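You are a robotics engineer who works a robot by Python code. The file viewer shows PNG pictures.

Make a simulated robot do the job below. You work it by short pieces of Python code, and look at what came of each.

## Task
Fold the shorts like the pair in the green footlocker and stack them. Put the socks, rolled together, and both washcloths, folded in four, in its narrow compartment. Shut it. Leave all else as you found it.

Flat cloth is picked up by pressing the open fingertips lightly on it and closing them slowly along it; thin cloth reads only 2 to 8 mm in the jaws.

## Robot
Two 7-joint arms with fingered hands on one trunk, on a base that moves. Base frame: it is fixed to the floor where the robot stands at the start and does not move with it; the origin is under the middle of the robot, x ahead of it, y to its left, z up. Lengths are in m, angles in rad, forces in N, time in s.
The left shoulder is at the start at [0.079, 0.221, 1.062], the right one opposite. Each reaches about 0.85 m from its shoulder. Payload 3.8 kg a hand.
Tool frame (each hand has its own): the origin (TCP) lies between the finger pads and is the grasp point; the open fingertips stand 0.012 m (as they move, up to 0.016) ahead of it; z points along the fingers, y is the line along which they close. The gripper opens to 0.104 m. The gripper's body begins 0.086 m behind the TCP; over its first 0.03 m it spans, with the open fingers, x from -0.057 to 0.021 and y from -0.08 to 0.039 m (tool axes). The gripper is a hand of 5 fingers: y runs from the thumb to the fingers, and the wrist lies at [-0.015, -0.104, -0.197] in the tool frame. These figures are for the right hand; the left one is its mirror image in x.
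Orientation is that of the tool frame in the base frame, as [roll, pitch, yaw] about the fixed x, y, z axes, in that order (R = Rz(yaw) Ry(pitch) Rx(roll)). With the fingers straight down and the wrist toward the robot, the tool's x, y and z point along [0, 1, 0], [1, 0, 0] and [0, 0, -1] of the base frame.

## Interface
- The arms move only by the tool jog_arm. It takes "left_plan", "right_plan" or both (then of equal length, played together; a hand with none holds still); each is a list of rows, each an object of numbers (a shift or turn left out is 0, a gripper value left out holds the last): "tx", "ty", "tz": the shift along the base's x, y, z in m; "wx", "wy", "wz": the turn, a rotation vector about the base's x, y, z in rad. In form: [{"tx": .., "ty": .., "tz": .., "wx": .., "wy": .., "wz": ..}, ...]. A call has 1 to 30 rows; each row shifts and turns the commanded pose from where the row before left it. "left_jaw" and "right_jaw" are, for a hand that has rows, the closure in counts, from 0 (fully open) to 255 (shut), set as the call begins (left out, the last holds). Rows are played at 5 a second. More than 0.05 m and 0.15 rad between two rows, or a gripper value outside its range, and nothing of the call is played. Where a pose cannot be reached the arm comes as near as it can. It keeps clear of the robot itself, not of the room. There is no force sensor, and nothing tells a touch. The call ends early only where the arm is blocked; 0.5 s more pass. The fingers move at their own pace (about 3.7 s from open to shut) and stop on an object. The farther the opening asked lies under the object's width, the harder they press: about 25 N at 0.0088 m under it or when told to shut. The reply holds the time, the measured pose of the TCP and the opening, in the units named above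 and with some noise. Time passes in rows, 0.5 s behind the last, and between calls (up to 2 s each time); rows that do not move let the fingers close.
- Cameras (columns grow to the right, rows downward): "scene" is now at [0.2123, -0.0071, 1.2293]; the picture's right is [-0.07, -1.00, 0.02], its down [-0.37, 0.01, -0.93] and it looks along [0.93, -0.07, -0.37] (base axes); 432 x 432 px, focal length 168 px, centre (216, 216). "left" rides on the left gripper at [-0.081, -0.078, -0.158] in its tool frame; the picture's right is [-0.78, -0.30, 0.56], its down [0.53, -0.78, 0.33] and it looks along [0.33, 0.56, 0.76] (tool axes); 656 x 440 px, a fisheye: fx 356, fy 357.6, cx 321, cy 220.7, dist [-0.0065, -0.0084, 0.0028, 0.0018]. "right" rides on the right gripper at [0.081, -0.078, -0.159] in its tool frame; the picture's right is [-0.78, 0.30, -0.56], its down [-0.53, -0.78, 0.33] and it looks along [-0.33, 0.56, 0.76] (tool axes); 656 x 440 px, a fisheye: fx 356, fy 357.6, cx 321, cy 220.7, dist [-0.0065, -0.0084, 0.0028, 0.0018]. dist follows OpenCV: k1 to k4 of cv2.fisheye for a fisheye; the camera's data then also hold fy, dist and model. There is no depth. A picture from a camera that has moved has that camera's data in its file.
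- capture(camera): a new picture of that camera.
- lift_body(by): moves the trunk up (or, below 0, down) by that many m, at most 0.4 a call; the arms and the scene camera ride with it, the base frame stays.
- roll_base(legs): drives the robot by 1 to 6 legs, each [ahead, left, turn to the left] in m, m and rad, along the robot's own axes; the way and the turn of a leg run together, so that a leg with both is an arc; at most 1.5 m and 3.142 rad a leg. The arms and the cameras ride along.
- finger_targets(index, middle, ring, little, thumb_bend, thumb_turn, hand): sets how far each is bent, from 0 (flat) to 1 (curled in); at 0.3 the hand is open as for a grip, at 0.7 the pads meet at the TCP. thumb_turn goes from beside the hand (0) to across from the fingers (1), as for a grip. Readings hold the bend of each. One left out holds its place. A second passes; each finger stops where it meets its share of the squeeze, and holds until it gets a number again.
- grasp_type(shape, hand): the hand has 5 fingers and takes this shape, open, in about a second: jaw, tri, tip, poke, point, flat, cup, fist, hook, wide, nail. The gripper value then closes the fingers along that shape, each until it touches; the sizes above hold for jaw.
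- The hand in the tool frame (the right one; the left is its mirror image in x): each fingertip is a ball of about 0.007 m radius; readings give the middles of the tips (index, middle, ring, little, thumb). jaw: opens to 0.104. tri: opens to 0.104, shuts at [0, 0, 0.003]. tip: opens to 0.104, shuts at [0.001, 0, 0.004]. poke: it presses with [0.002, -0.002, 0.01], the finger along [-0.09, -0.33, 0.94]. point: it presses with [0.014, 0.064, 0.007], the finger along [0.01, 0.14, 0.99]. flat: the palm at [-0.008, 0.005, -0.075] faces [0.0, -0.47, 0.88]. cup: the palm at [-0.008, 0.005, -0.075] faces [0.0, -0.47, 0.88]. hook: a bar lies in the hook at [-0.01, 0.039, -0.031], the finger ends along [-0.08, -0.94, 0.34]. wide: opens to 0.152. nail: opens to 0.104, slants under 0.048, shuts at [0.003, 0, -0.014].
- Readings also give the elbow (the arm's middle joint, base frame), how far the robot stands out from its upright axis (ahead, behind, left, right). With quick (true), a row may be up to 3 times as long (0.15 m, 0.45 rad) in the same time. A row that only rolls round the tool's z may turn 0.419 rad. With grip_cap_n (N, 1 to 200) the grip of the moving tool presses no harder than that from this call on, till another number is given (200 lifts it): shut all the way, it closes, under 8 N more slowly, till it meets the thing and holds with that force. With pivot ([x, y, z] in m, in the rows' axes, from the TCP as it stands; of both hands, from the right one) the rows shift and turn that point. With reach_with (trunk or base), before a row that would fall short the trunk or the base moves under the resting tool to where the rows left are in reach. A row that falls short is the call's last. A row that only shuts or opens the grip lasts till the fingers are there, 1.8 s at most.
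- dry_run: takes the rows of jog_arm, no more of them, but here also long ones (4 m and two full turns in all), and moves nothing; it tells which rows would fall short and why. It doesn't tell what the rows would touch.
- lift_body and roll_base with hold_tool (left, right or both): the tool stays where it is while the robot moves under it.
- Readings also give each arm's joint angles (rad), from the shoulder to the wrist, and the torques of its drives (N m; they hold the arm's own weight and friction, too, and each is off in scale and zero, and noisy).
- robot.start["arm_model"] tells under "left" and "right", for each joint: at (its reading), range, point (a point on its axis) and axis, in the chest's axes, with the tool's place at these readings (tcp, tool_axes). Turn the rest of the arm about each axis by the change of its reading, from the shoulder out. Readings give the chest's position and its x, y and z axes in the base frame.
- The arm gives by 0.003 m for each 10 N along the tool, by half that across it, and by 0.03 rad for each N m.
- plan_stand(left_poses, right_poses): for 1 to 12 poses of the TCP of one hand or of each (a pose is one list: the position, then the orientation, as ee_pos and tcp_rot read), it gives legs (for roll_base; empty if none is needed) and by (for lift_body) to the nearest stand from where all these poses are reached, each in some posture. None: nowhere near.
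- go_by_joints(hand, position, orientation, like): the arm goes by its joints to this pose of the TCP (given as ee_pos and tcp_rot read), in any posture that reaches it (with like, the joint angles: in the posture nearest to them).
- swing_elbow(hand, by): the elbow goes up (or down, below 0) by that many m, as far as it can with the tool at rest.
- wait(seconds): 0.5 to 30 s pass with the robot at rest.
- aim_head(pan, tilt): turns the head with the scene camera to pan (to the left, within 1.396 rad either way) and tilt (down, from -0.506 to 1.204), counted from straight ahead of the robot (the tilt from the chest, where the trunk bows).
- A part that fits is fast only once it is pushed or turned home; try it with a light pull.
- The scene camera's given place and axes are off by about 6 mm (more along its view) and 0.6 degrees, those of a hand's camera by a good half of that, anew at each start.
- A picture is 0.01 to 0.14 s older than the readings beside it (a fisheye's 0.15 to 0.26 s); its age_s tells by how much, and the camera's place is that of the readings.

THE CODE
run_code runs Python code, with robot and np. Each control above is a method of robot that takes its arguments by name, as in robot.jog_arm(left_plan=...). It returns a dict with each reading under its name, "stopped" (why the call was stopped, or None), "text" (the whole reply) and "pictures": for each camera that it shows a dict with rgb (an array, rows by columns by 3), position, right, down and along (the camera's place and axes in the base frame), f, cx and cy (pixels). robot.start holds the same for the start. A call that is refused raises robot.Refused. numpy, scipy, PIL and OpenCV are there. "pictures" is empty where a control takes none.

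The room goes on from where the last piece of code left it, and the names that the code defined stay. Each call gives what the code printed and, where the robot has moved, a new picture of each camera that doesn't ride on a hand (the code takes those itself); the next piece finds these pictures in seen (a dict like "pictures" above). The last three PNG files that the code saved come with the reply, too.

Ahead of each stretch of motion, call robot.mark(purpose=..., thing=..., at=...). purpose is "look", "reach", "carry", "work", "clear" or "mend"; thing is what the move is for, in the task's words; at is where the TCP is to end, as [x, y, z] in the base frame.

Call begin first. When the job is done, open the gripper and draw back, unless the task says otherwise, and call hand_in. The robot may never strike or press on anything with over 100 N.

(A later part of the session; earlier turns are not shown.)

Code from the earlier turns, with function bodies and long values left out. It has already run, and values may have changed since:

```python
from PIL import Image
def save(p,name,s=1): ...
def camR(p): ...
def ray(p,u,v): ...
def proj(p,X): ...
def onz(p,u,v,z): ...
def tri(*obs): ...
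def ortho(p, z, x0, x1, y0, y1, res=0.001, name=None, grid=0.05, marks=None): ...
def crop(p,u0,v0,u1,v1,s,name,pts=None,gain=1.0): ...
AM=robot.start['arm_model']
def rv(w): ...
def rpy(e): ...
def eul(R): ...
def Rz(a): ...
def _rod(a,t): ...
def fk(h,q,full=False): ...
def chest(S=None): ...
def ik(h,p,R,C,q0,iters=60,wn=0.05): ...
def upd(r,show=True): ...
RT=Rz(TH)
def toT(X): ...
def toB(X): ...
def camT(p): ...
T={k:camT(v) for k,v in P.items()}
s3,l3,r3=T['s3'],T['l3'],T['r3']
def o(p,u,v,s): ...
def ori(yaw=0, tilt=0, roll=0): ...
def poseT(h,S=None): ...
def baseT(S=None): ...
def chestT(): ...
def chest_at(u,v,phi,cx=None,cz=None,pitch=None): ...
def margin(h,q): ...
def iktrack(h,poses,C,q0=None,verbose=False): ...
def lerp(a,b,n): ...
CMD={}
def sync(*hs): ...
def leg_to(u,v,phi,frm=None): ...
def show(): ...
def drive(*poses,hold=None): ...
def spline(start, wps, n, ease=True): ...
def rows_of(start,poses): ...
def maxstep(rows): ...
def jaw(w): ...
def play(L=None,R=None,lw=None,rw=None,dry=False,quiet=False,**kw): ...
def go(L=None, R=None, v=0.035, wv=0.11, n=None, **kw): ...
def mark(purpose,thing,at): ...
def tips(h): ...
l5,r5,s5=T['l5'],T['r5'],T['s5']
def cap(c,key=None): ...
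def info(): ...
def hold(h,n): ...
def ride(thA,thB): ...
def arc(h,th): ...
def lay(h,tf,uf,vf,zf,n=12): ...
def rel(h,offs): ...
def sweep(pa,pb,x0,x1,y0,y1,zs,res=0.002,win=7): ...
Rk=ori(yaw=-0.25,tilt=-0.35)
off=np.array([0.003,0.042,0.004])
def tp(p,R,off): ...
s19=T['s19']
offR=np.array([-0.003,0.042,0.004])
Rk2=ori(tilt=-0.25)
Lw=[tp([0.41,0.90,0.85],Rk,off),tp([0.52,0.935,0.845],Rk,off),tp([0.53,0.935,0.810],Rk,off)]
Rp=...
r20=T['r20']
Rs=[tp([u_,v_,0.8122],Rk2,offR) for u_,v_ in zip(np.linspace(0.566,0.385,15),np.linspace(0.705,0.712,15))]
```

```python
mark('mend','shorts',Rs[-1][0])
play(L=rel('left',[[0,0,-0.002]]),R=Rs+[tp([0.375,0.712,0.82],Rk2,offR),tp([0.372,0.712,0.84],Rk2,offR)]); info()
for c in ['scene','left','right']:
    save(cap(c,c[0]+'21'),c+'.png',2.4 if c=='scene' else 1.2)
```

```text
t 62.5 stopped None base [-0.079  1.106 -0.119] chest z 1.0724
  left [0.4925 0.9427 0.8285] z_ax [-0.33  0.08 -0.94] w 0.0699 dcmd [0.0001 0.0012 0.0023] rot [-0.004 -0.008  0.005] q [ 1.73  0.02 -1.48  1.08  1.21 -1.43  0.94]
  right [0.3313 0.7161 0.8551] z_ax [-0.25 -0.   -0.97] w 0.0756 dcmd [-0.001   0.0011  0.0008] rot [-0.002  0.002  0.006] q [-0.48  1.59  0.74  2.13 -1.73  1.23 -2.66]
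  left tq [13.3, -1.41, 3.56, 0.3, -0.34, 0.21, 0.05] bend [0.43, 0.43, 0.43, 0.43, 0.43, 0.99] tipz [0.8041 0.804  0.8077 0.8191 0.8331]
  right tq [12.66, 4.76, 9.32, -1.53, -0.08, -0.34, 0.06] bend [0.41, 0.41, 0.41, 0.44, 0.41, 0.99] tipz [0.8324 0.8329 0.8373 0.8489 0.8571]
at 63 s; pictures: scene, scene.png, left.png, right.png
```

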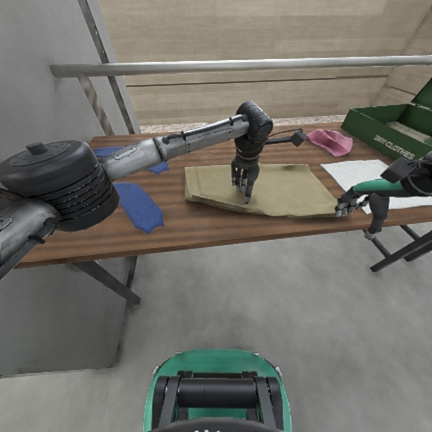

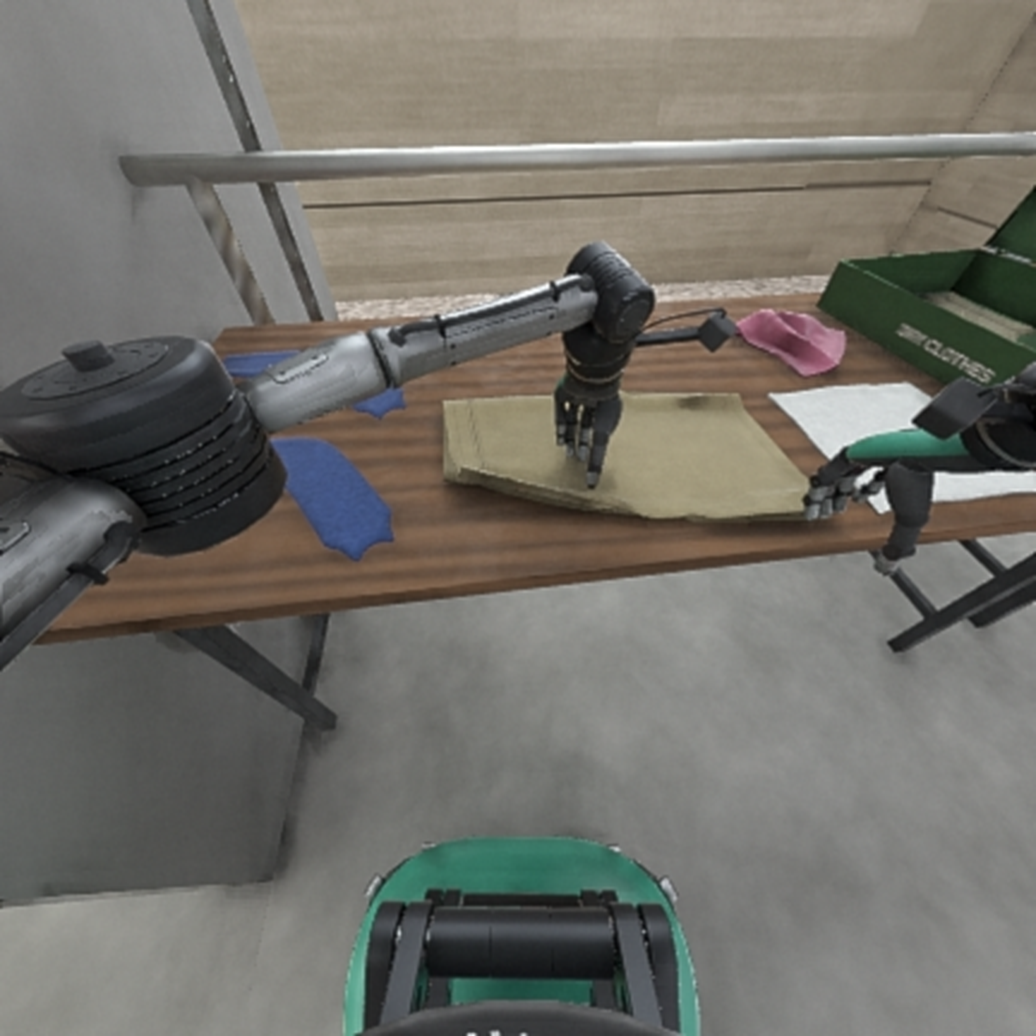

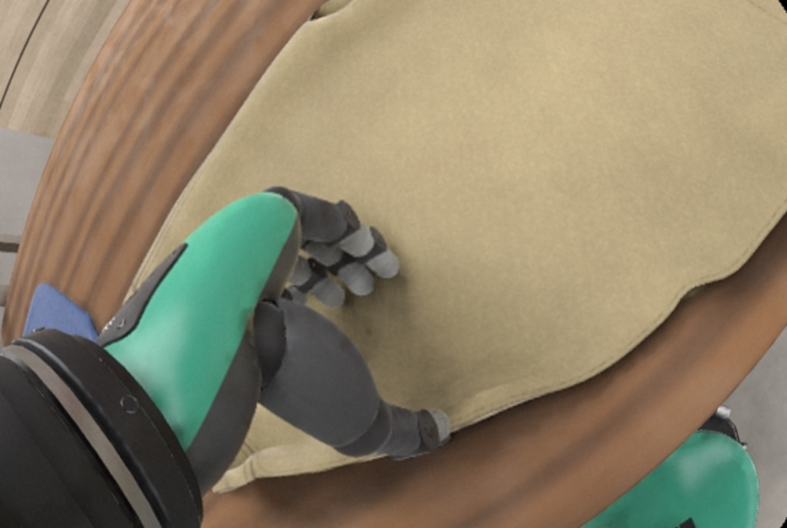

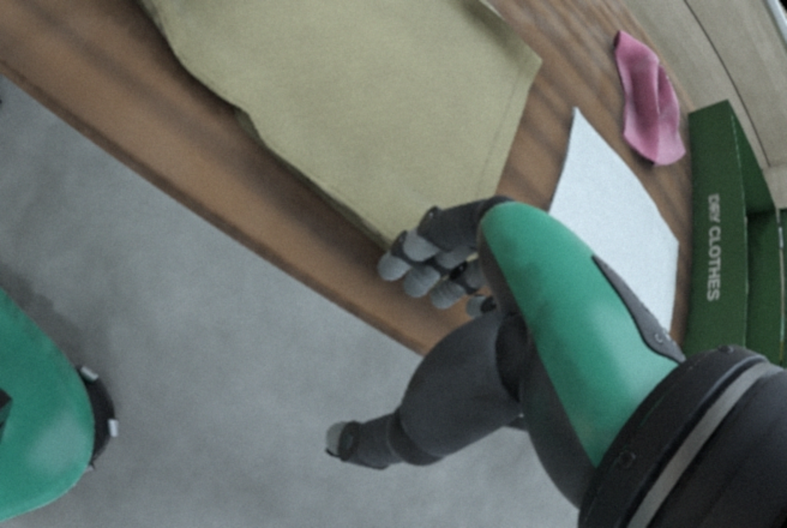

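```python
def ikbest(h,p,R,C,seeds=None,n=12):
    rs=np.random.RandomState(0); rg=np.array(AM[h]['range']); out=[]
    S=[[1.6,0.8,-1.4,1.5,1.0,-1.1,0.8],[1.0,0.8,-0.9,1.6,0.3,-1.0,0.3],[1.6,0.8,-1.4,1.5,-1.9,1.1,-2.3]]+[rs.uniform(rg[:,0],rg[:,1]) for _ in range(n)]
    for q0 in (seeds or S):
        q,ep,er,pts=ik(h,np.array(p,float),R,C,q0,iters=120)
        if ep<0.002 and er<0.01: out.append((margin(h,q).min(),q,pts))
    out.sort(key=lambda a:-a[0]); return out
def xarc(th,tf=0.7):
    s=th/np.pi; r_=0.228
    return (np.array([0.60,0.865+r_*np.cos(th),0.813+0.02*s+0.7*r_*np.sin(th)]),ori(yaw=np.pi/2,tilt=tf*s))
for B in [(0.08,0.90,0.0),(0.08,0.90,0.2),(0.08,0.82,0.3),(0.1,0.95,0.2)]:
    C=chest_at(*B); b=ikbest('right',*xarc(0),C,n=0); print(B,[(round(x[0],2),x[1].round(2)) for x in b])
    iktrack('right',[xarc(t) for t in np.radians([0,30,60,90,120,150,180])]+[(np.array([0.6,0.54,0.83]),ori(yaw=np.pi/2,tilt=-0.2))],C,q0=b[0][1],verbose=True)
```

```text
(0.08, 0.9, 0.0) [(np.float64(0.4), array([ 1.59,  0.  , -1.41,  1.14,  1.61, -1.05, -0.54])), (np.float64(0.33), array([ 1.37, -0.07, -1.08,  1.14,  1.28, -1.25, -0.57]))]
r [0.6   1.093 0.813] err 0.000 0.000 q [ 1.58 -0.   -1.39  1.14  1.59 -1.06 -0.54] mm 0.40 elbow [0.44 0.71 1.  ]
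r [0.6   1.062 0.896] err 0.000 0.000 q [ 1.62  0.16 -1.26  1.33  1.66 -1.1  -0.5 ] mm 0.56 elbow [0.45 0.66 1.02]
r [0.6   0.979 0.958] err 0.000 0.000 q [ 1.6   0.43 -1.11  1.54  1.79 -1.17 -0.55] mm 0.83 elbow [0.43 0.58 1.02]
r [0.6   0.865 0.983] err 0.000 0.000 q [ 1.47  0.72 -0.92  1.66  2.   -1.24 -0.73] mm 0.77 elbow [0.39 0.5  1.  ]
r [0.6   0.751 0.965] err 0.000 0.000 q [ 1.27  0.96 -0.75  1.62  2.22 -1.34 -1.02] mm 0.64 elbow [0.33 0.45 0.99]
r [0.6   0.668 0.909] err 0.000 0.000 q [ 1.05  1.05 -0.64  1.45  2.38 -1.45 -1.33] mm 0.48 elbow [0.29 0.43 0.97]
r [0.6   0.637 0.833] err 0.000 0.000 q [ 0.9   0.98 -0.61  1.24  2.44 -1.53 -1.59] mm 0.42 elbow [0.29 0.45 0.94]
r [0.6  0.54 0.83] err 0.000 0.000 q [ 1.23  1.12 -0.85  1.47  1.74 -1.61 -1.28] mm 0.39 elbow [0.29 0.43 1.  ]
(0.08, 0.9, 0.2) [(np.float64(0.74), array([ 1.58,  0.34, -1.41,  1.42,  1.56, -1.01, -0.37])), (np.float64(0.65), array([ 1.31,  0.25, -1.04,  1.42,  1.26, -1.25, -0.41]))]
r [0.6   1.093 0.813] err 0.000 0.000 q [ 1.57  0.34 -1.39  1.42  1.55 -1.02 -0.37] mm 0.74 elbow [0.49 0.69 1.  ]
r [0.6   1.062 0.896] err 0.000 0.000 q [ 1.61  0.49 -1.26  1.59  1.64 -1.06 -0.37] mm 0.89 elbow [0.48 0.64 1.02]
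r [0.6   0.979 0.958] err 0.000 0.000 q [ 1.57  0.77 -1.09  1.77  1.82 -1.1  -0.46] mm 0.75 elbow [0.46 0.56 1.02]
r [0.6   0.865 0.983] err 0.000 0.000 q [ 1.41  1.11 -0.89  1.86  2.12 -1.14 -0.72] mm 0.66 elbow [0.39 0.48 1.02]
r [0.6   0.751 0.965] err 0.000 0.000 q [ 1.15  1.42 -0.75  1.79  2.5  -1.19 -1.16] mm 0.37 elbow [0.32 0.43 1.04]
r [0.6   0.668 0.909] err 0.000 0.000 q [ 0.94  1.55 -0.81  1.6   2.8  -1.3  -1.6 ] mm 0.07 elbow [0.29 0.42 1.05]
r [0.6   0.637 0.833] err 0.000 0.000 q [ 0.59  1.42 -0.63  1.39  2.86 -1.41 -1.84] mm 0.00 elbow [0.3  0.43 1.01]
r [0.6  0.54 0.83] err 0.000 0.000 q [ 0.72  1.55 -0.52  1.63  1.98 -1.42 -1.34] mm 0.58 elbow [0.29 0.42 1.06]
(0.08, 0.82, 0.3) [(np.float64(0.63), array([ 1.59,  0.23, -1.4 ,  1.27,  1.51, -0.99, -0.31])), (np.float64(0.54), array([ 1.34,  0.14, -1.02,  1.27,  1.18, -1.22, -0.37]))]
r [0.6   1.093 0.813] err 0.000 0.000 q [ 1.58  0.23 -1.39  1.27  1.5  -1.   -0.31] mm 0.63 elbow [0.5  0.68 1.  ]
r [0.6   1.062 0.896] err 0.000 0.000 q [ 1.62  0.4  -1.27  1.48  1.56 -1.04 -0.27] mm 0.80 elbow [0.51 0.63 1.02]
r [0.6   0.979 0.958] err 0.000 0.000 q [ 1.59  0.7  -1.11  1.73  1.7  -1.06 -0.32] mm 0.78 elbow [0.5  0.54 1.02]
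r [0.6   0.865 0.983] err 0.000 0.000 q [ 1.43  1.07 -0.91  1.91  1.98 -1.05 -0.54] mm 0.60 elbow [0.44 0.44 1.02]
r [0.6   0.751 0.965] err 0.000 0.000 q [ 1.12  1.47 -0.75  1.94  2.45 -1.   -1.04] mm 0.41 elbow [0.36 0.37 1.05]
r [0.6   0.668 0.909] err 0.000 0.001 q [ 1.17  1.67 -1.1   1.82  2.86 -1.07 -1.59] mm 0.00 elbow [0.31 0.35 1.07]
r [0.6   0.637 0.833] err 0.005 0.036 q [ 2.49  1.71 -2.57  1.7   2.86 -1.15 -1.81] mm 0.00 elbow [0.3  0.35 1.03]
r [0.6  0.54 0.83] err 0.000 0.000 q [ 2.29  1.67 -2.07  1.84  1.92 -1.36 -1.14] mm 0.50 elbow [0.31 0.35 1.05]
(0.1, 0.95, 0.2) [(np.float64(0.86), array([ 1.57,  0.53, -1.42,  1.65,  1.55, -0.99, -0.32])), (np.float64(0.74), array([ 1.25,  0.42, -1.02,  1.65,  1.29, -1.26, -0.37]))]
r [0.6   1.093 0.813] err 0.000 0.000 q [ 1.55  0.53 -1.4   1.65  1.54 -1.01 -0.32] mm 0.86 elbow [0.5  0.68 1.  ]
r [0.6   1.062 0.896] err 0.000 0.000 q [ 1.59  0.68 -1.26  1.78  1.68 -1.05 -0.35] mm 0.73 elbow [0.49 0.64 1.02]
r [0.6   0.979 0.958] err 0.000 0.000 q [ 1.55  0.96 -1.07  1.91  1.92 -1.09 -0.5 ] mm 0.60 elbow [0.45 0.57 1.03]
r [0.6   0.865 0.983] err 0.000 0.000 q [ 1.39  1.3  -0.89  1.93  2.27 -1.14 -0.84] mm 0.58 elbow [0.37 0.5  1.04]
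r [0.6   0.751 0.965] err 0.000 0.000 q [ 1.19  1.59 -0.87  1.79  2.65 -1.24 -1.31] mm 0.21 elbow [0.3  0.47 1.07]
r [0.6   0.668 0.909] err 0.000 0.001 q [ 1.24  1.64 -1.16  1.56  2.86 -1.4  -1.69] mm 0.00 elbow [0.29 0.46 1.07]
r [0.6   0.637 0.833] err 0.010 0.071 q [ 2.5   1.67 -2.57  1.44  2.86 -1.44 -1.88] mm 0.00 elbow [0.28 0.46 1.04]
r [0.6  0.54 0.83] err 0.000 0.000 q [ 2.4   1.66 -2.16  1.58  1.96 -1.51 -1.45] mm 0.40 elbow [0.29 0.46 1.05]
at 63 s; pictures: none, as the robot has not moved
```

```python
mark('clear','shorts',[0.40,0.74,1.0])
go(L=[([0.485,0.96,0.90],ori(yaw=-0.2,tilt=-0.25)),([0.36,1.36,1.0],ori(yaw=-0.12))],R=[([0.36,0.73,0.92],ori(tilt=-0.15)),([0.42,0.88,1.02],ori())],v=0.048,rw=0.05)
mark('reach','shorts',[0.60,1.11,0.92])
drive((0.08,0.90,0.0))
for c in ['scene','left','right']:
    save(cap(c,c[0]+'22'),c+'.png',2.4 if c=='scene' else 1.2)
```

```text
STOPPED stopped in row 15 (left hand): the arm was blocked; the commanded pose is now the measured one
t: 66.0
left_ee_pos: [0.1594, 1.3107, 0.9969]
left_tcp_rot: [-3.107, 0.001, 1.615]
left_gripper_width: 0.0706
left_shape: jaw
left_bend: [0.43, 0.43, 0.43, 0.43, 0.43, 0.99]
left_fingertips: [[-0.0063, 0.0424, 0.0043], [0.0117, 0.0426, 0.0031], [0.0272, 0.0408, 0.0001], [0.0417, 0.0444, -0.0133], [-0.0001, -0.0431, 0.003]]
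left_joint angles: [1.887, 1.281, -1.159, 2.332, 1.395, -1.585, 1.007]
left_joint torques: [8.02, -0.07, 4.84, -1.53, -0.79, 0.45, 0.1]
left_elbow: [-0.1138, 1.577, 1.0832]
right_ee_pos: [0.2548, 0.8999, 1.0109]
right_tcp_rot: [-3.115, 0.002, 1.746]
right_gripper_width: 0.04
t 66.0 stopped stopped in row 15 (left hand): the arm was blocked; the commanded pose is now the measured one base [-0.079  1.105 -0.119] chest z 1.0722
  left [0.3864 1.2625 0.9969] z_ax [-0.03  0.   -1.  ] w 0.0706 dcmd [ 0.0264 -0.0975 -0.0031] rot [ 0.003  0.034 -0.012] q [ 1.89  1.28 -1.16  2.33  1.4  -1.58  1.01]
  right [0.4084 0.8414 1.0109] z_ax [-0.03 -0.   -1.  ] w 0.0498 dcmd [-0.0116 -0.0386 -0.0091] rot [-0.002  0.027 -0.001] q [-0.42  2.08  1.01  2.06 -1.54  1.18 -2.3 ]
t 68.1 stopped None base [0.084 0.897 0.   ] chest z 1.0725
  left [0.5255 1.1097 0.9974] z_ax [-0.03 -0.   -1.  ] w 0.0706 dcmd [0. 0. 0.] rot [0. 0. 0.] q [ 1.89  1.28 -1.16  2.33  1.4  -1.59  1.01]
  right [0.596  0.6945 1.0119] z_ax [-0.03 -0.01 -1.  ] w 0.0498 dcmd [0. 0. 0.] rot [0. 0. 0.] q [-0.42  2.08  1.01  2.06 -1.54  1.18 -2.3 ]
at 68 s; pictures: scene, scene.png, left.png, right.png
```

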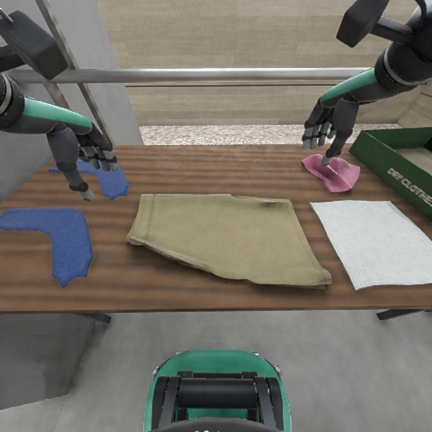

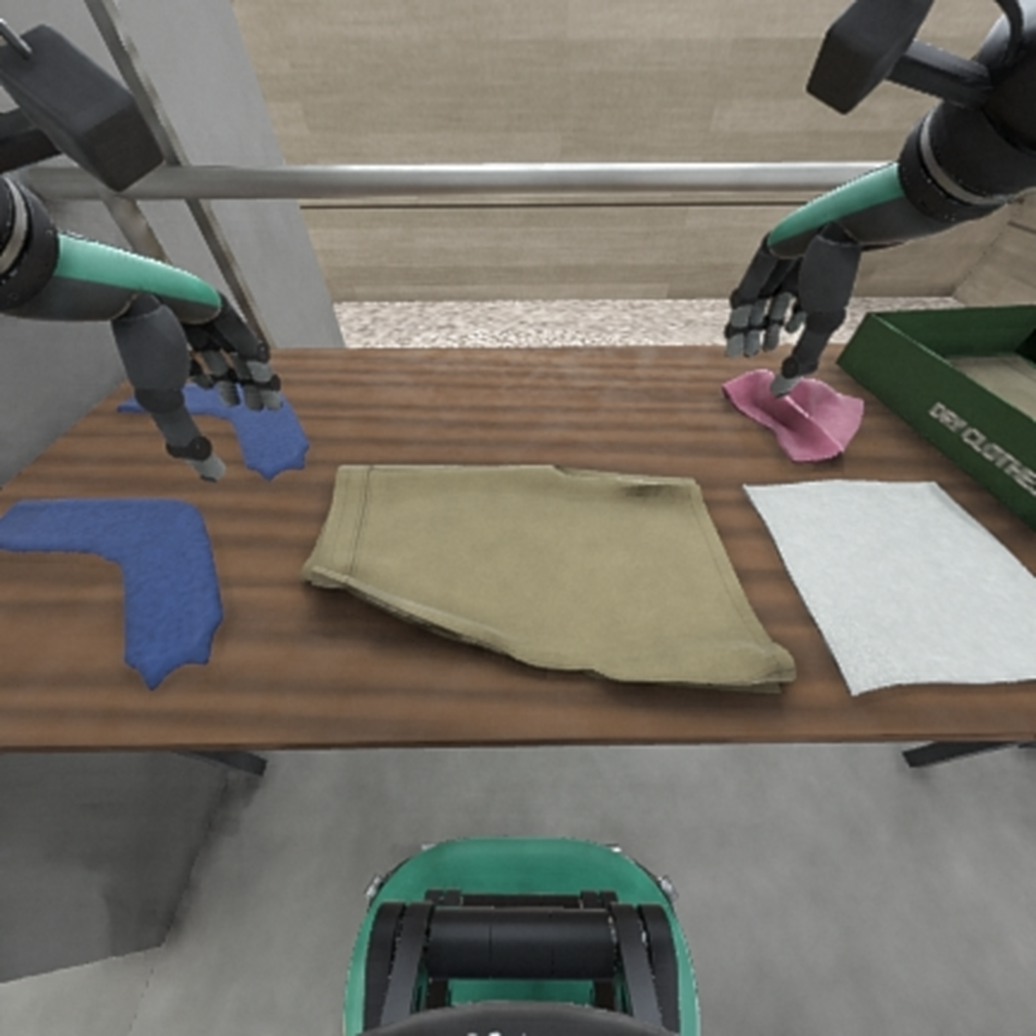

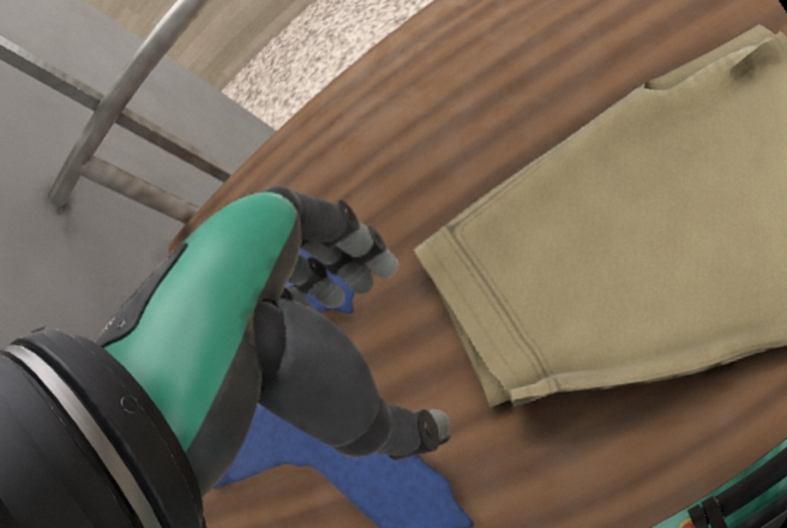

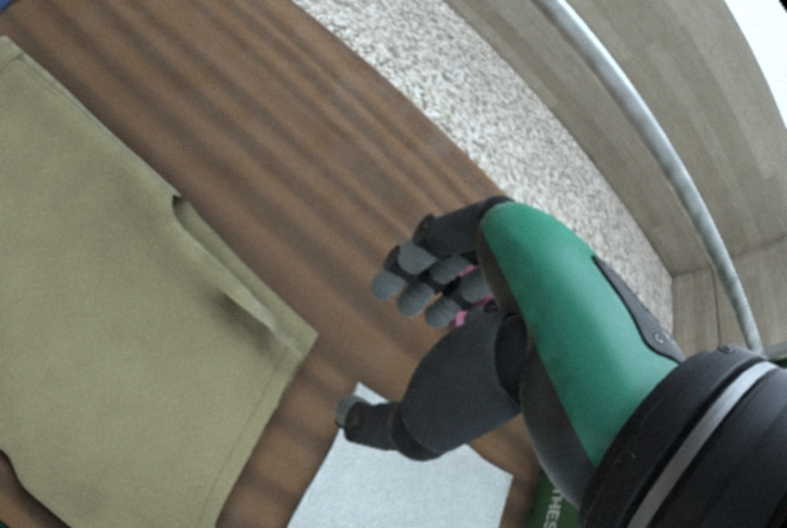

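```python
class Halt(Exception): pass
_play=play
def boxdist(X,c,R,hw):
    d=np.abs((X-c)@R)-hw; return np.linalg.norm(np.maximum(d,0),axis=-1)+np.minimum(d.max(-1),0)
OBS={'wall':(np.array([1.13,2.1,1.2]),np.eye(3),np.array([1.0,0.5,1.2])),
     'table':(np.array([0.70,0.73,0.79]),np.eye(3),np.array([0.347,0.87,0.01])),
     'rail':(np.array([1.25,0.5,1.15]),np.eye(3),np.array([0.05,1.2,0.08]))}
def spheres(h,p,R,pts):
    S=[(pts[3],0.075,'elbow'),(pts[5],0.06,'wrist')]
    for s in (0.3,0.55,0.8): S.append((pts[3]+(pts[5]-pts[3])*s,0.04,'forearm'))
    S.append((pts[1]+(pts[3]-pts[1])*0.6,0.05,'upper'))
    sx=1 if h=='right' else -1
    S.append((p+R@np.array([sx*0.081,-0.078,-0.159]),0.032,'cam'))
    S.append((p+R@np.array([-sx*0.015,-0.05,-0.13]),0.038,'hand'))
    S.append((p+R@np.array([-sx*0.017,-0.005,-0.08]),0.04,'knuckles'))
    return S
def clearance(h,poses,C=None,q0=None,quiet=False):
    res=iktrack(h,poses,C or chestT(),q0); worst={}
    for (p,R),(q,ep,er,pts) in zip(poses,res):
        for c,r_,nm in spheres(h,np.array(p),R,pts):
            for k,(oc,oR,hw) in OBS.items():
                d=boxdist(c,oc,oR,hw)-r_
                if k not in worst or d<worst[k][0]: worst[k]=(round(float(d),3),nm)
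    bad={k:v for k,v in worst.items() if v[0]<0.06}
    if not quiet: print(h,'near:',bad,'ikerr %.3f'%max(x[1] for x in res),'margin %.2f'%min(margin(h,x[0]).min() for x in res),'qend',res[-1][0].round(2))
    return worst,res
def play(L=None,R=None,dry=False,force=False,**kw):
    for h,ps in [('left',L),('right',R)]:
        if ps is None: continue
        w,res=clearance(h,ps,quiet=not dry)
        hit={k:v for k,v in w.items() if v[0]<(0.03 if v[1] in('elbow','upper','forearm') else 0.004)}
        if hit and not dry and not force: raise Halt('too near: %s %s'%(h,hit))
    r=_play(L=L,R=R,dry=dry,**kw)
    if r is not None and r.get('stopped'):
        sync(); raise Halt(r['stopped'])
    return r
s22,l22,r22=T['s22'],T['l22'],T['r22']
a=ortho(l22,0.808,0.35,0.78,0.58,1.2,0.001);b=ortho(s22,0.808,0.35,0.78,0.58,1.2,0.001)
W=Image.new('RGB',(1240,430));W.paste(a,(0,0));W.paste(b,(620,0));W.save('a.png')
crop(l22,330,180,530,360,5,'b.png',gain=1.3)
print('rail',tri(o(s3,88,165,2.4),o(s5,198,168,2.4),o(l3,256,265,1.5)))
```

```text
rail (array([1.0638, 1.6179, 1.0574]), [0.0051, 0.0072, 0.0122])
at 68 s; pictures: a.png, b.png
```

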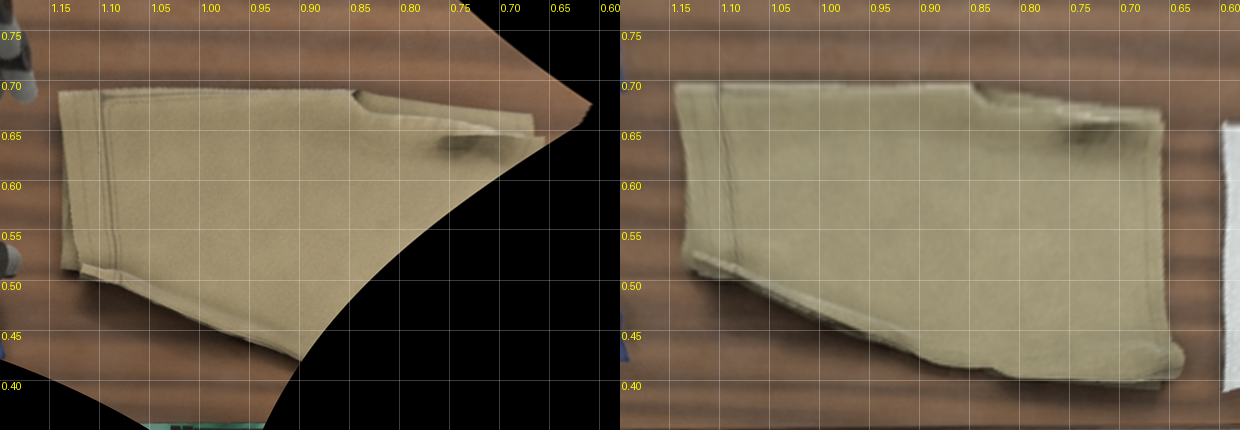

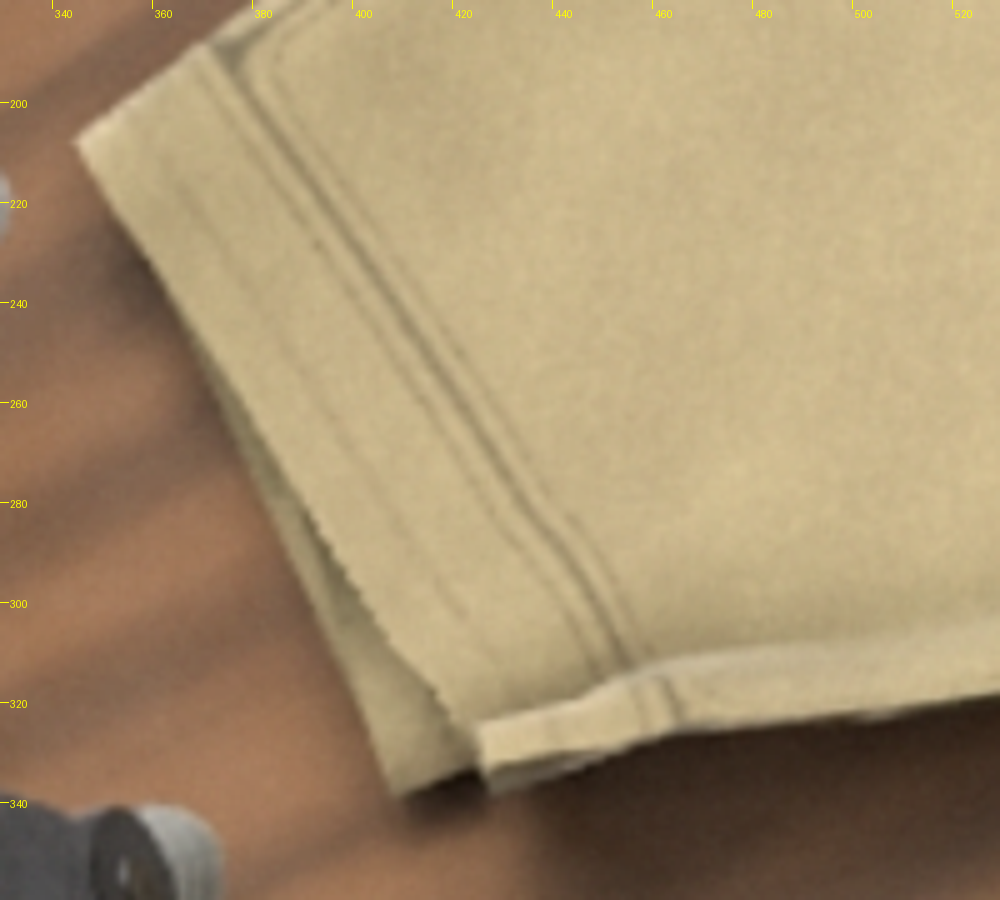

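```python
def line_tri(obs):
    # rail parallel to v: intersect rays in the u-z plane
    A=[];b=[]
    for p,u,v in obs:
        o_,d_=ray(p,u,v); n=np.array([-d_[2],d_[0]]); n/=np.linalg.norm(n); A.append(n); b.append(n@o_[[0,2]])
    x=np.linalg.lstsq(np.array(A),np.array(b),rcond=None)[0]; return x,np.array(A)@x-b
print('rail',line_tri([o(s3,518,163,2.4),o(s22,518,178,2.4),o(l3,450,90,1.5),o(r3,350,115,1.5),o(l5,60,150,1.5),o(T['r5'],900,130,1.5)]))
OBS['rail']=(np.array([1.10,0.5,1.06]),np.eye(3),np.array([0.03,1.2,0.03]))
mark('reach','shorts',[0.595,1.115,0.90])
go(L=[([0.47,1.33,0.98],ori(yaw=-0.25))],v=0.048)
def gbj(h,p,R,like=None):
    a=dict(hand=h,position=[float(x) for x in toB(p)],orientation=[float(x) for x in eul(RT@R)])
    if like is not None: a['like']=[float(x) for x in like]
    r=robot.go_by_joints(**a); upd(r,False); sync(h); show()
    if r.get('stopped'): raise Halt(r['stopped'])
gbj('right',[0.595,1.09,0.90],ori(yaw=np.pi/2),like=[1.6,0.15,-1.3,1.3,1.65,-1.1,-0.5])
for c in ['scene','left','right']:
    save(cap(c,c[0]+'23'),c+'.png',2.4 if c=='scene' else 1.2)
```

```text
rail (array([1.07267979, 1.05239952]), array([-0.00459578, -0.00399372,  0.0005579 ,  0.00205169,  0.00430199,
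        0.00191818]))
t 70.1 stopped None base [0.084 0.897 0.   ] chest z 1.0727
  left [0.4709 1.3301 0.9794] z_ax [-0.  0. -1.] w 0.0706 dcmd [ 0.0009  0.0001 -0.0006] rot [ 0.004  0.005 -0.001] q [ 1.86  2.   -1.24  2.15  1.81 -1.25 -0.07]
  right [0.5967 0.6937 1.0107] z_ax [-0.03 -0.01 -1.  ] w 0.0498 dcmd [ 0.0007 -0.0007 -0.0012] rot [ 0.001  0.001 -0.   ] q [-0.42  2.08  1.01  2.06 -1.55  1.18 -2.3 ]
t 75.2 stopped None base [0.084 0.897 0.   ] chest z 1.0726
  left [0.4711 1.3298 0.9796] z_ax [-0.01  0.   -1.  ] w 0.0706 dcmd [ 0.0011 -0.0002 -0.0004] rot [0.005 0.006 0.   ] q [ 1.86  2.   -1.24  2.15  1.8  -1.25 -0.07]
  right [0.595  1.0898 0.8996] z_ax [ 0.  0. -1.] w 0.05 dcmd [0. 0. 0.] rot [0. 0. 0.] q [ 1.71  0.01 -1.31  1.19  1.64 -1.18 -0.46]
at 75 s; pictures: scene, scene.png, left.png, right.png
```

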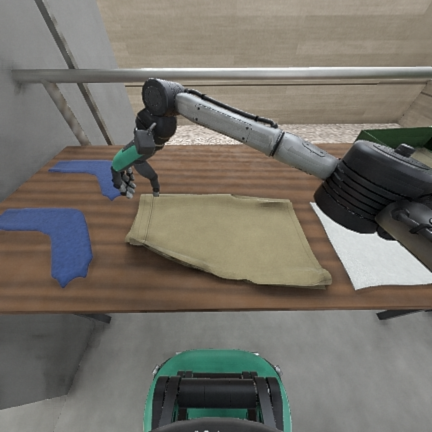

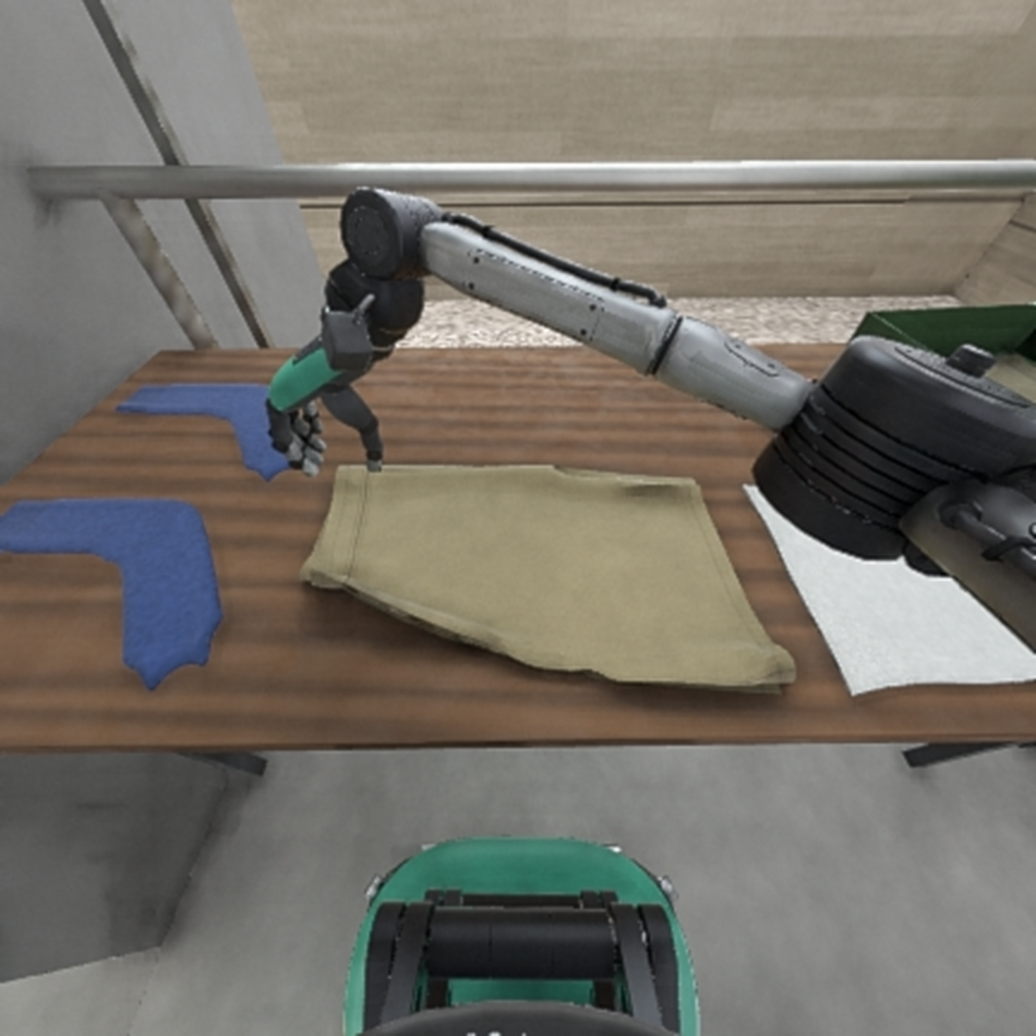

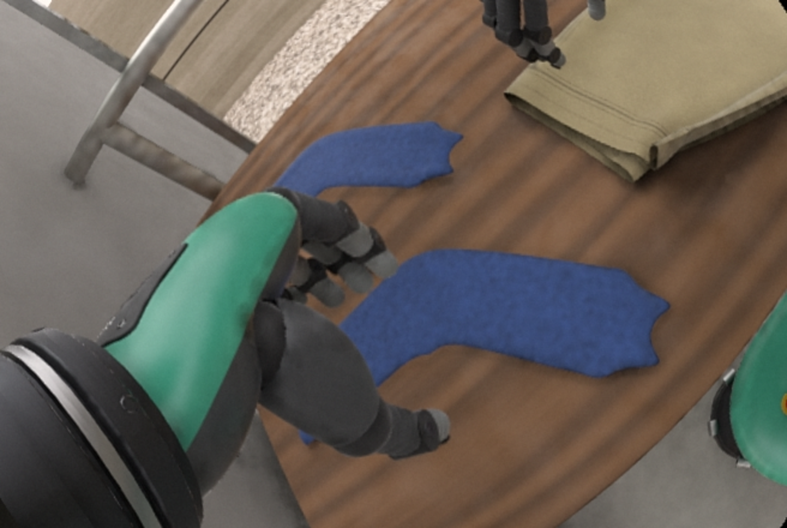

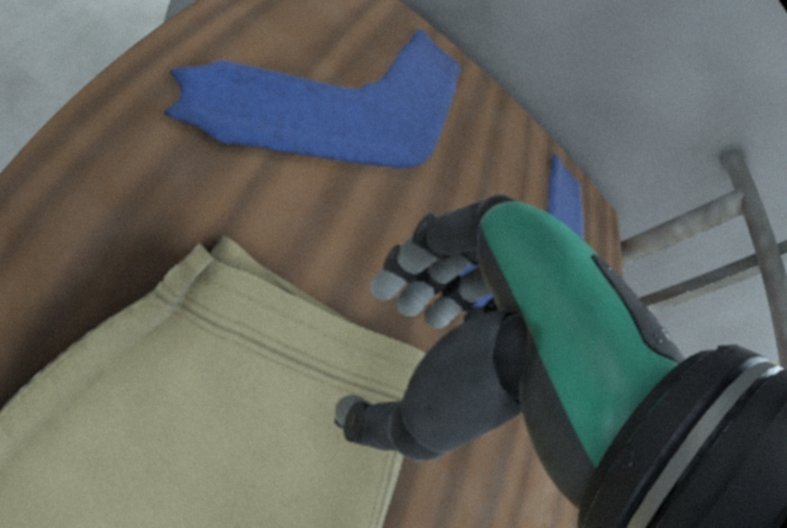

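```python
OBS['rail']=(np.array([1.073,0.5,1.052]),np.eye(3),np.array([0.024,1.2,0.024]))
r23=T['r23']
print([onz(*o(r23,u,v,1.2),0.805).round(3) for u,v in [(225,236),(290,284),(345,317),(420,350)]])
Y=np.pi/2
mark('reach','shorts',[0.595,1.119,0.81])
go(R=[([0.595,1.117,0.85],ori(yaw=Y)),([0.595,1.119,0.8085],ori(yaw=Y,tilt=-0.06))],v=0.022); info()
save(cap('right','r24'),'a.png',1.2)
```

```text
[array([0.511, 1.143, 0.805]), array([0.565, 1.14 , 0.805]), array([0.611, 1.141, 0.805]), array([0.678, 1.151, 0.805])]
t 77.0 stopped None base [ 0.084  0.897 -0.002] chest z 1.0725
  left [0.47   1.3291 0.98  ] z_ax [-0.    0.01 -1.  ] w 0.0706 dcmd [-0.     -0.0009  0.    ] rot [0.007 0.004 0.   ] q [ 1.86  2.   -1.24  2.15  1.8  -1.25 -0.07]
  right [0.5952 1.12   0.8131] z_ax [-0.   -0.05 -1.  ] w 0.0502 dcmd [0.0002 0.001  0.0046] rot [ 0.007  0.004 -0.005] q [ 1.67 -0.13 -1.52  0.99  1.7  -1.03 -0.52]
  left tq [1.49, -0.84, 5.45, -1.28, -0.12, 0.72, 0.09] bend [0.43, 0.43, 0.43, 0.43, 0.43, 0.99] tipz [0.9684 0.9697 0.9728 0.9863 0.9702]
  right tq [17.18, -1.51, 4.03, -0.75, -0.1, -0.18, 0.0] bend [0.51, 0.51, 0.51, 0.5, 0.51, 1.0] tipz [0.8001 0.8006 0.8042 0.8162 0.8045]
at 77 s; pictures: scene, a.png
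```

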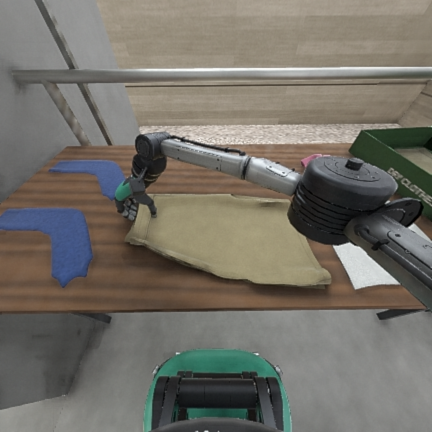

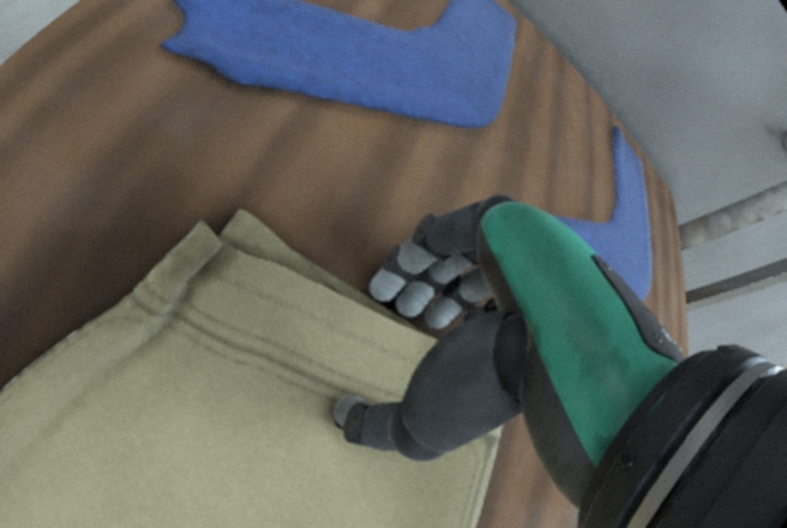

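```python
mark('work','shorts',[0.598,1.06,0.90])
b=(np.array([0.595,1.100,0.8095]),ori(yaw=Y,tilt=-0.03))
play(R=lerp(CMD['right'],b,8)+[b]*2,rw=0,quiet=True); info()
def xarc(th,tf=0.7):
    s=th/np.pi; r_=0.235
    return (np.array([0.595,0.865+r_*np.cos(th),0.813+0.02*s+0.66*r_*np.sin(th)]),ori(yaw=Y,tilt=tf*s))
play(R=[xarc(t) for t in np.radians([3,8,14,21,28,34])])
for c in ['scene','left','right']:
    save(cap(c,c[0]+'25'),c+'.png',2.4 if c=='scene' else 1.2)
crop(T['l25'],380,0,656,200,3.5,'left.png',gain=1.5)
```

```text
left tq [1.77, -0.71, 5.54, -1.21, -0.09, 0.67, 0.07] bend [0.43, 0.43, 0.43, 0.43, 0.43, 0.99] tipz [0.9682 0.9695 0.9726 0.9861 0.97  ]
  right tq [17.06, -0.86, 3.8, -0.64, -0.19, -0.27, 0.07] bend [0.69, 0.7, 0.72, 0.72, 0.66, 1.0] tipz [0.8022 0.8024 0.8076 0.8195 0.806 ]
t 81.4 stopped None base [0.084 0.897 0.   ] chest z 1.0725
  left [0.4712 1.3296 0.9797] z_ax [-0.    0.01 -1.  ] w 0.0706 dcmd [ 0.0012 -0.0004 -0.0003] rot [0.005 0.004 0.   ] q [ 1.86  2.   -1.24  2.15  1.8  -1.25 -0.07]
  right [0.5951 1.0608 0.9035] z_ax [-0.    0.13 -0.99] w 0.0 dcmd [ 0.0001  0.001  -0.    ] rot [-0.003  0.002 -0.004] q [ 1.71  0.2  -1.37  1.37  1.77 -1.02 -0.48]
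at 82 s; pictures: scene, scene.png, right.png, left.png
```

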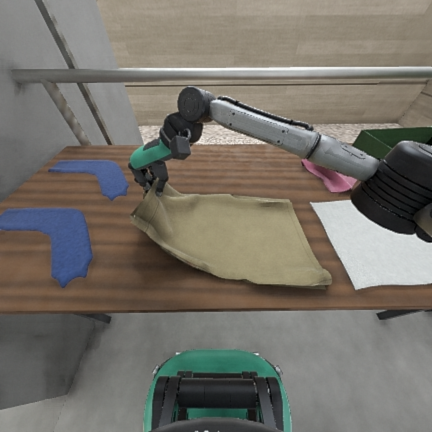

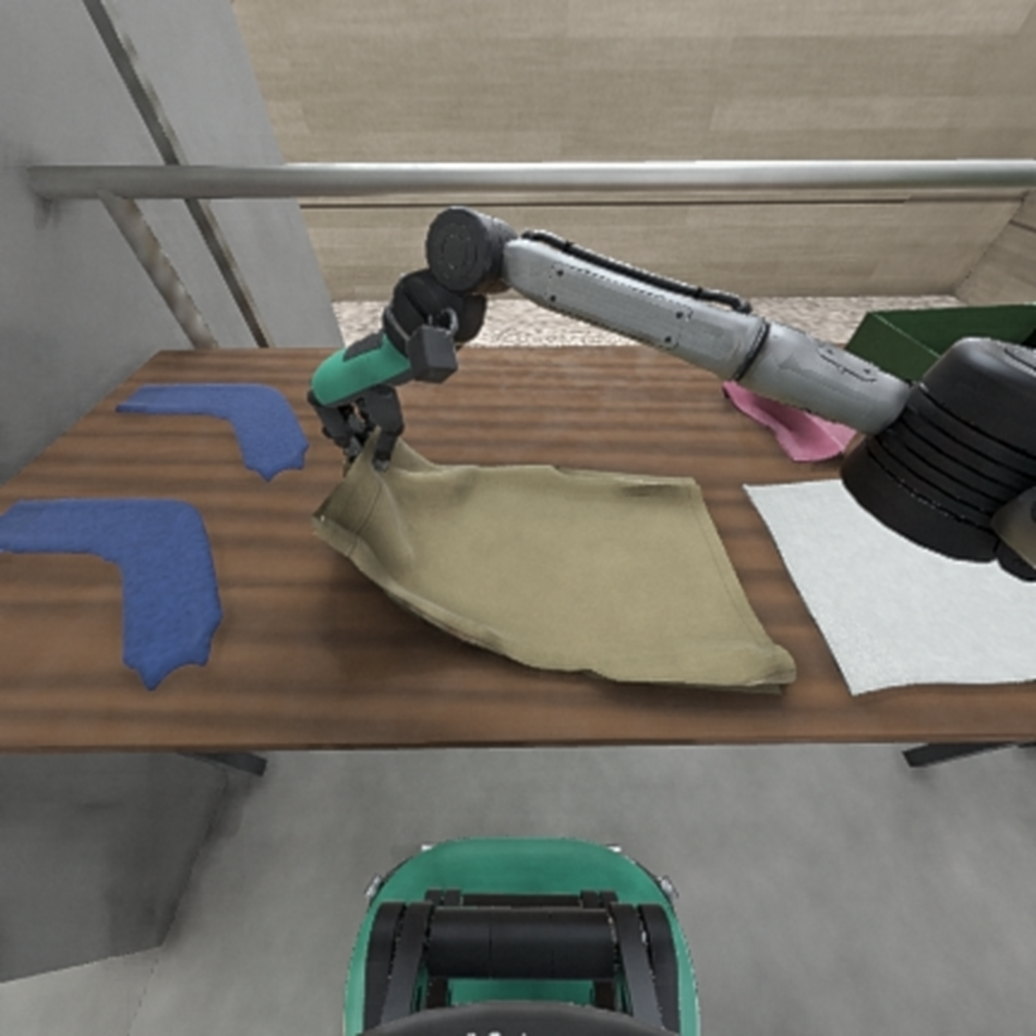

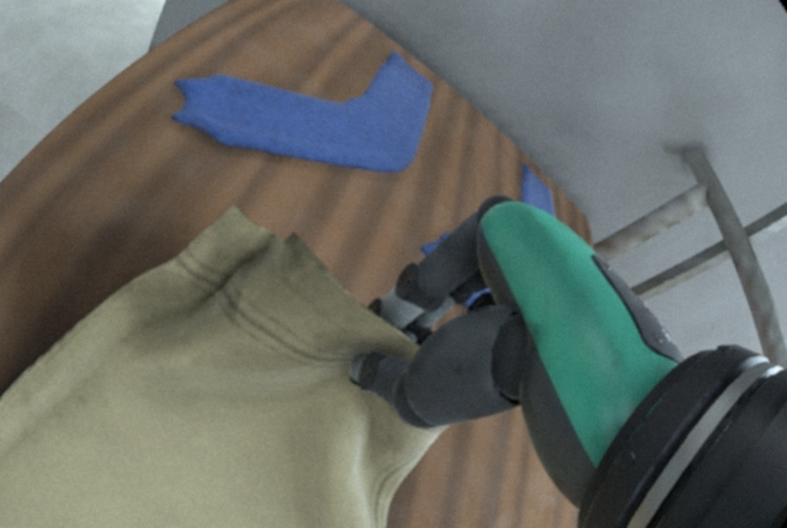

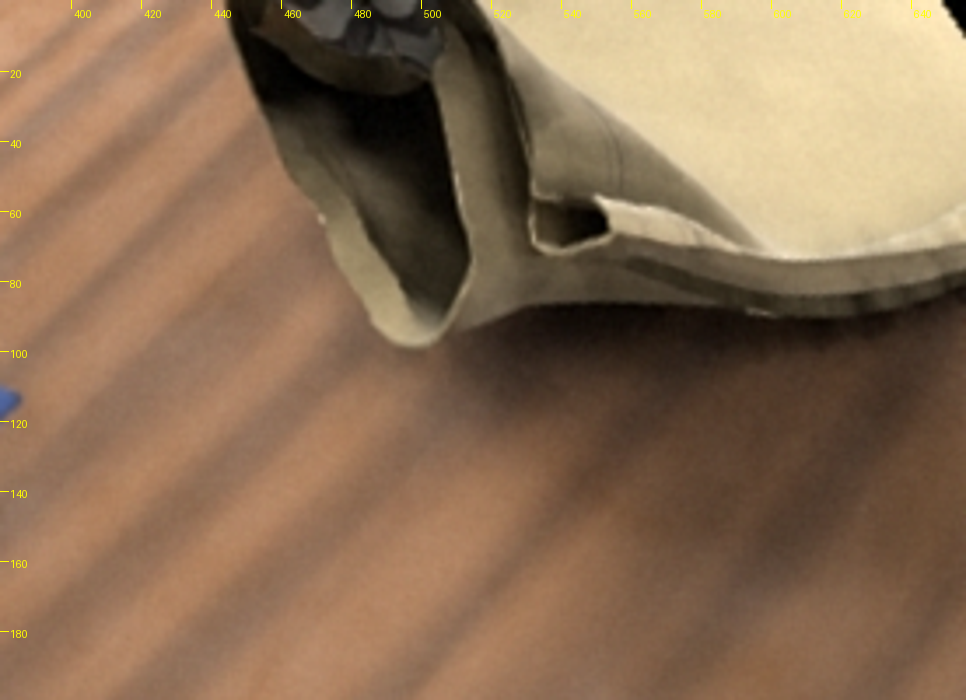

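```python
def xarc2(th,tf=0.7):
    s=th/np.pi; r_=0.235-0.017*s
    return (np.array([0.595,0.865+r_*np.cos(th),0.813+0.024*s+0.70*r_*np.sin(th)]),ori(yaw=Y,tilt=tf*s))
ps=[xarc2(t) for t in np.radians([39,46,54,62,70,78,86,94,102,110,118,126,134,142,150,157,163,169,174,178,180])]
play(R=ps,dry=True)
mark('work','shorts',ps[-1][0])
play(R=ps)
for c in ['scene','left','right']:
    save(cap(c,c[0]+'26'),c+'.png',2.4 if c=='scene' else 1.2)
```

```text
right near: {'table': (0.055, 'knuckles')} ikerr 0.000 margin 0.44 qend [ 0.78  0.89 -0.39  1.31  2.3  -1.56 -1.49]
{'right_plan': array([0.032, 0.031])}
every row is in reach
right fingertips at the last pose, as now bent (base frame): [[0.465, 0.747, 0.836], [0.481, 0.75, 0.836], [0.5, 0.747, 0.837], [0.516, 0.743, 0.848], [0.472, 0.736, 0.828]]
t 86.1 stopped None base [ 0.084  0.897 -0.002] chest z 1.0724
  left [0.4712 1.3291 0.9798] z_ax [-0.01  0.01 -1.  ] w 0.0706 dcmd [ 0.0012 -0.0009 -0.0002] rot [0.006 0.005 0.001] q [ 1.86  2.   -1.24  2.15  1.8  -1.25 -0.07]
  right [0.5954 0.6476 0.8365] z_ax [-0.    0.64 -0.77] w 0.0 dcmd [ 0.0004  0.0006 -0.0005] rot [-0.001  0.005 -0.004] q [ 1.04  1.09 -0.9   1.31  2.62 -1.42 -1.65]
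at 87 s; pictures: scene, scene.png, left.png, right.png
```

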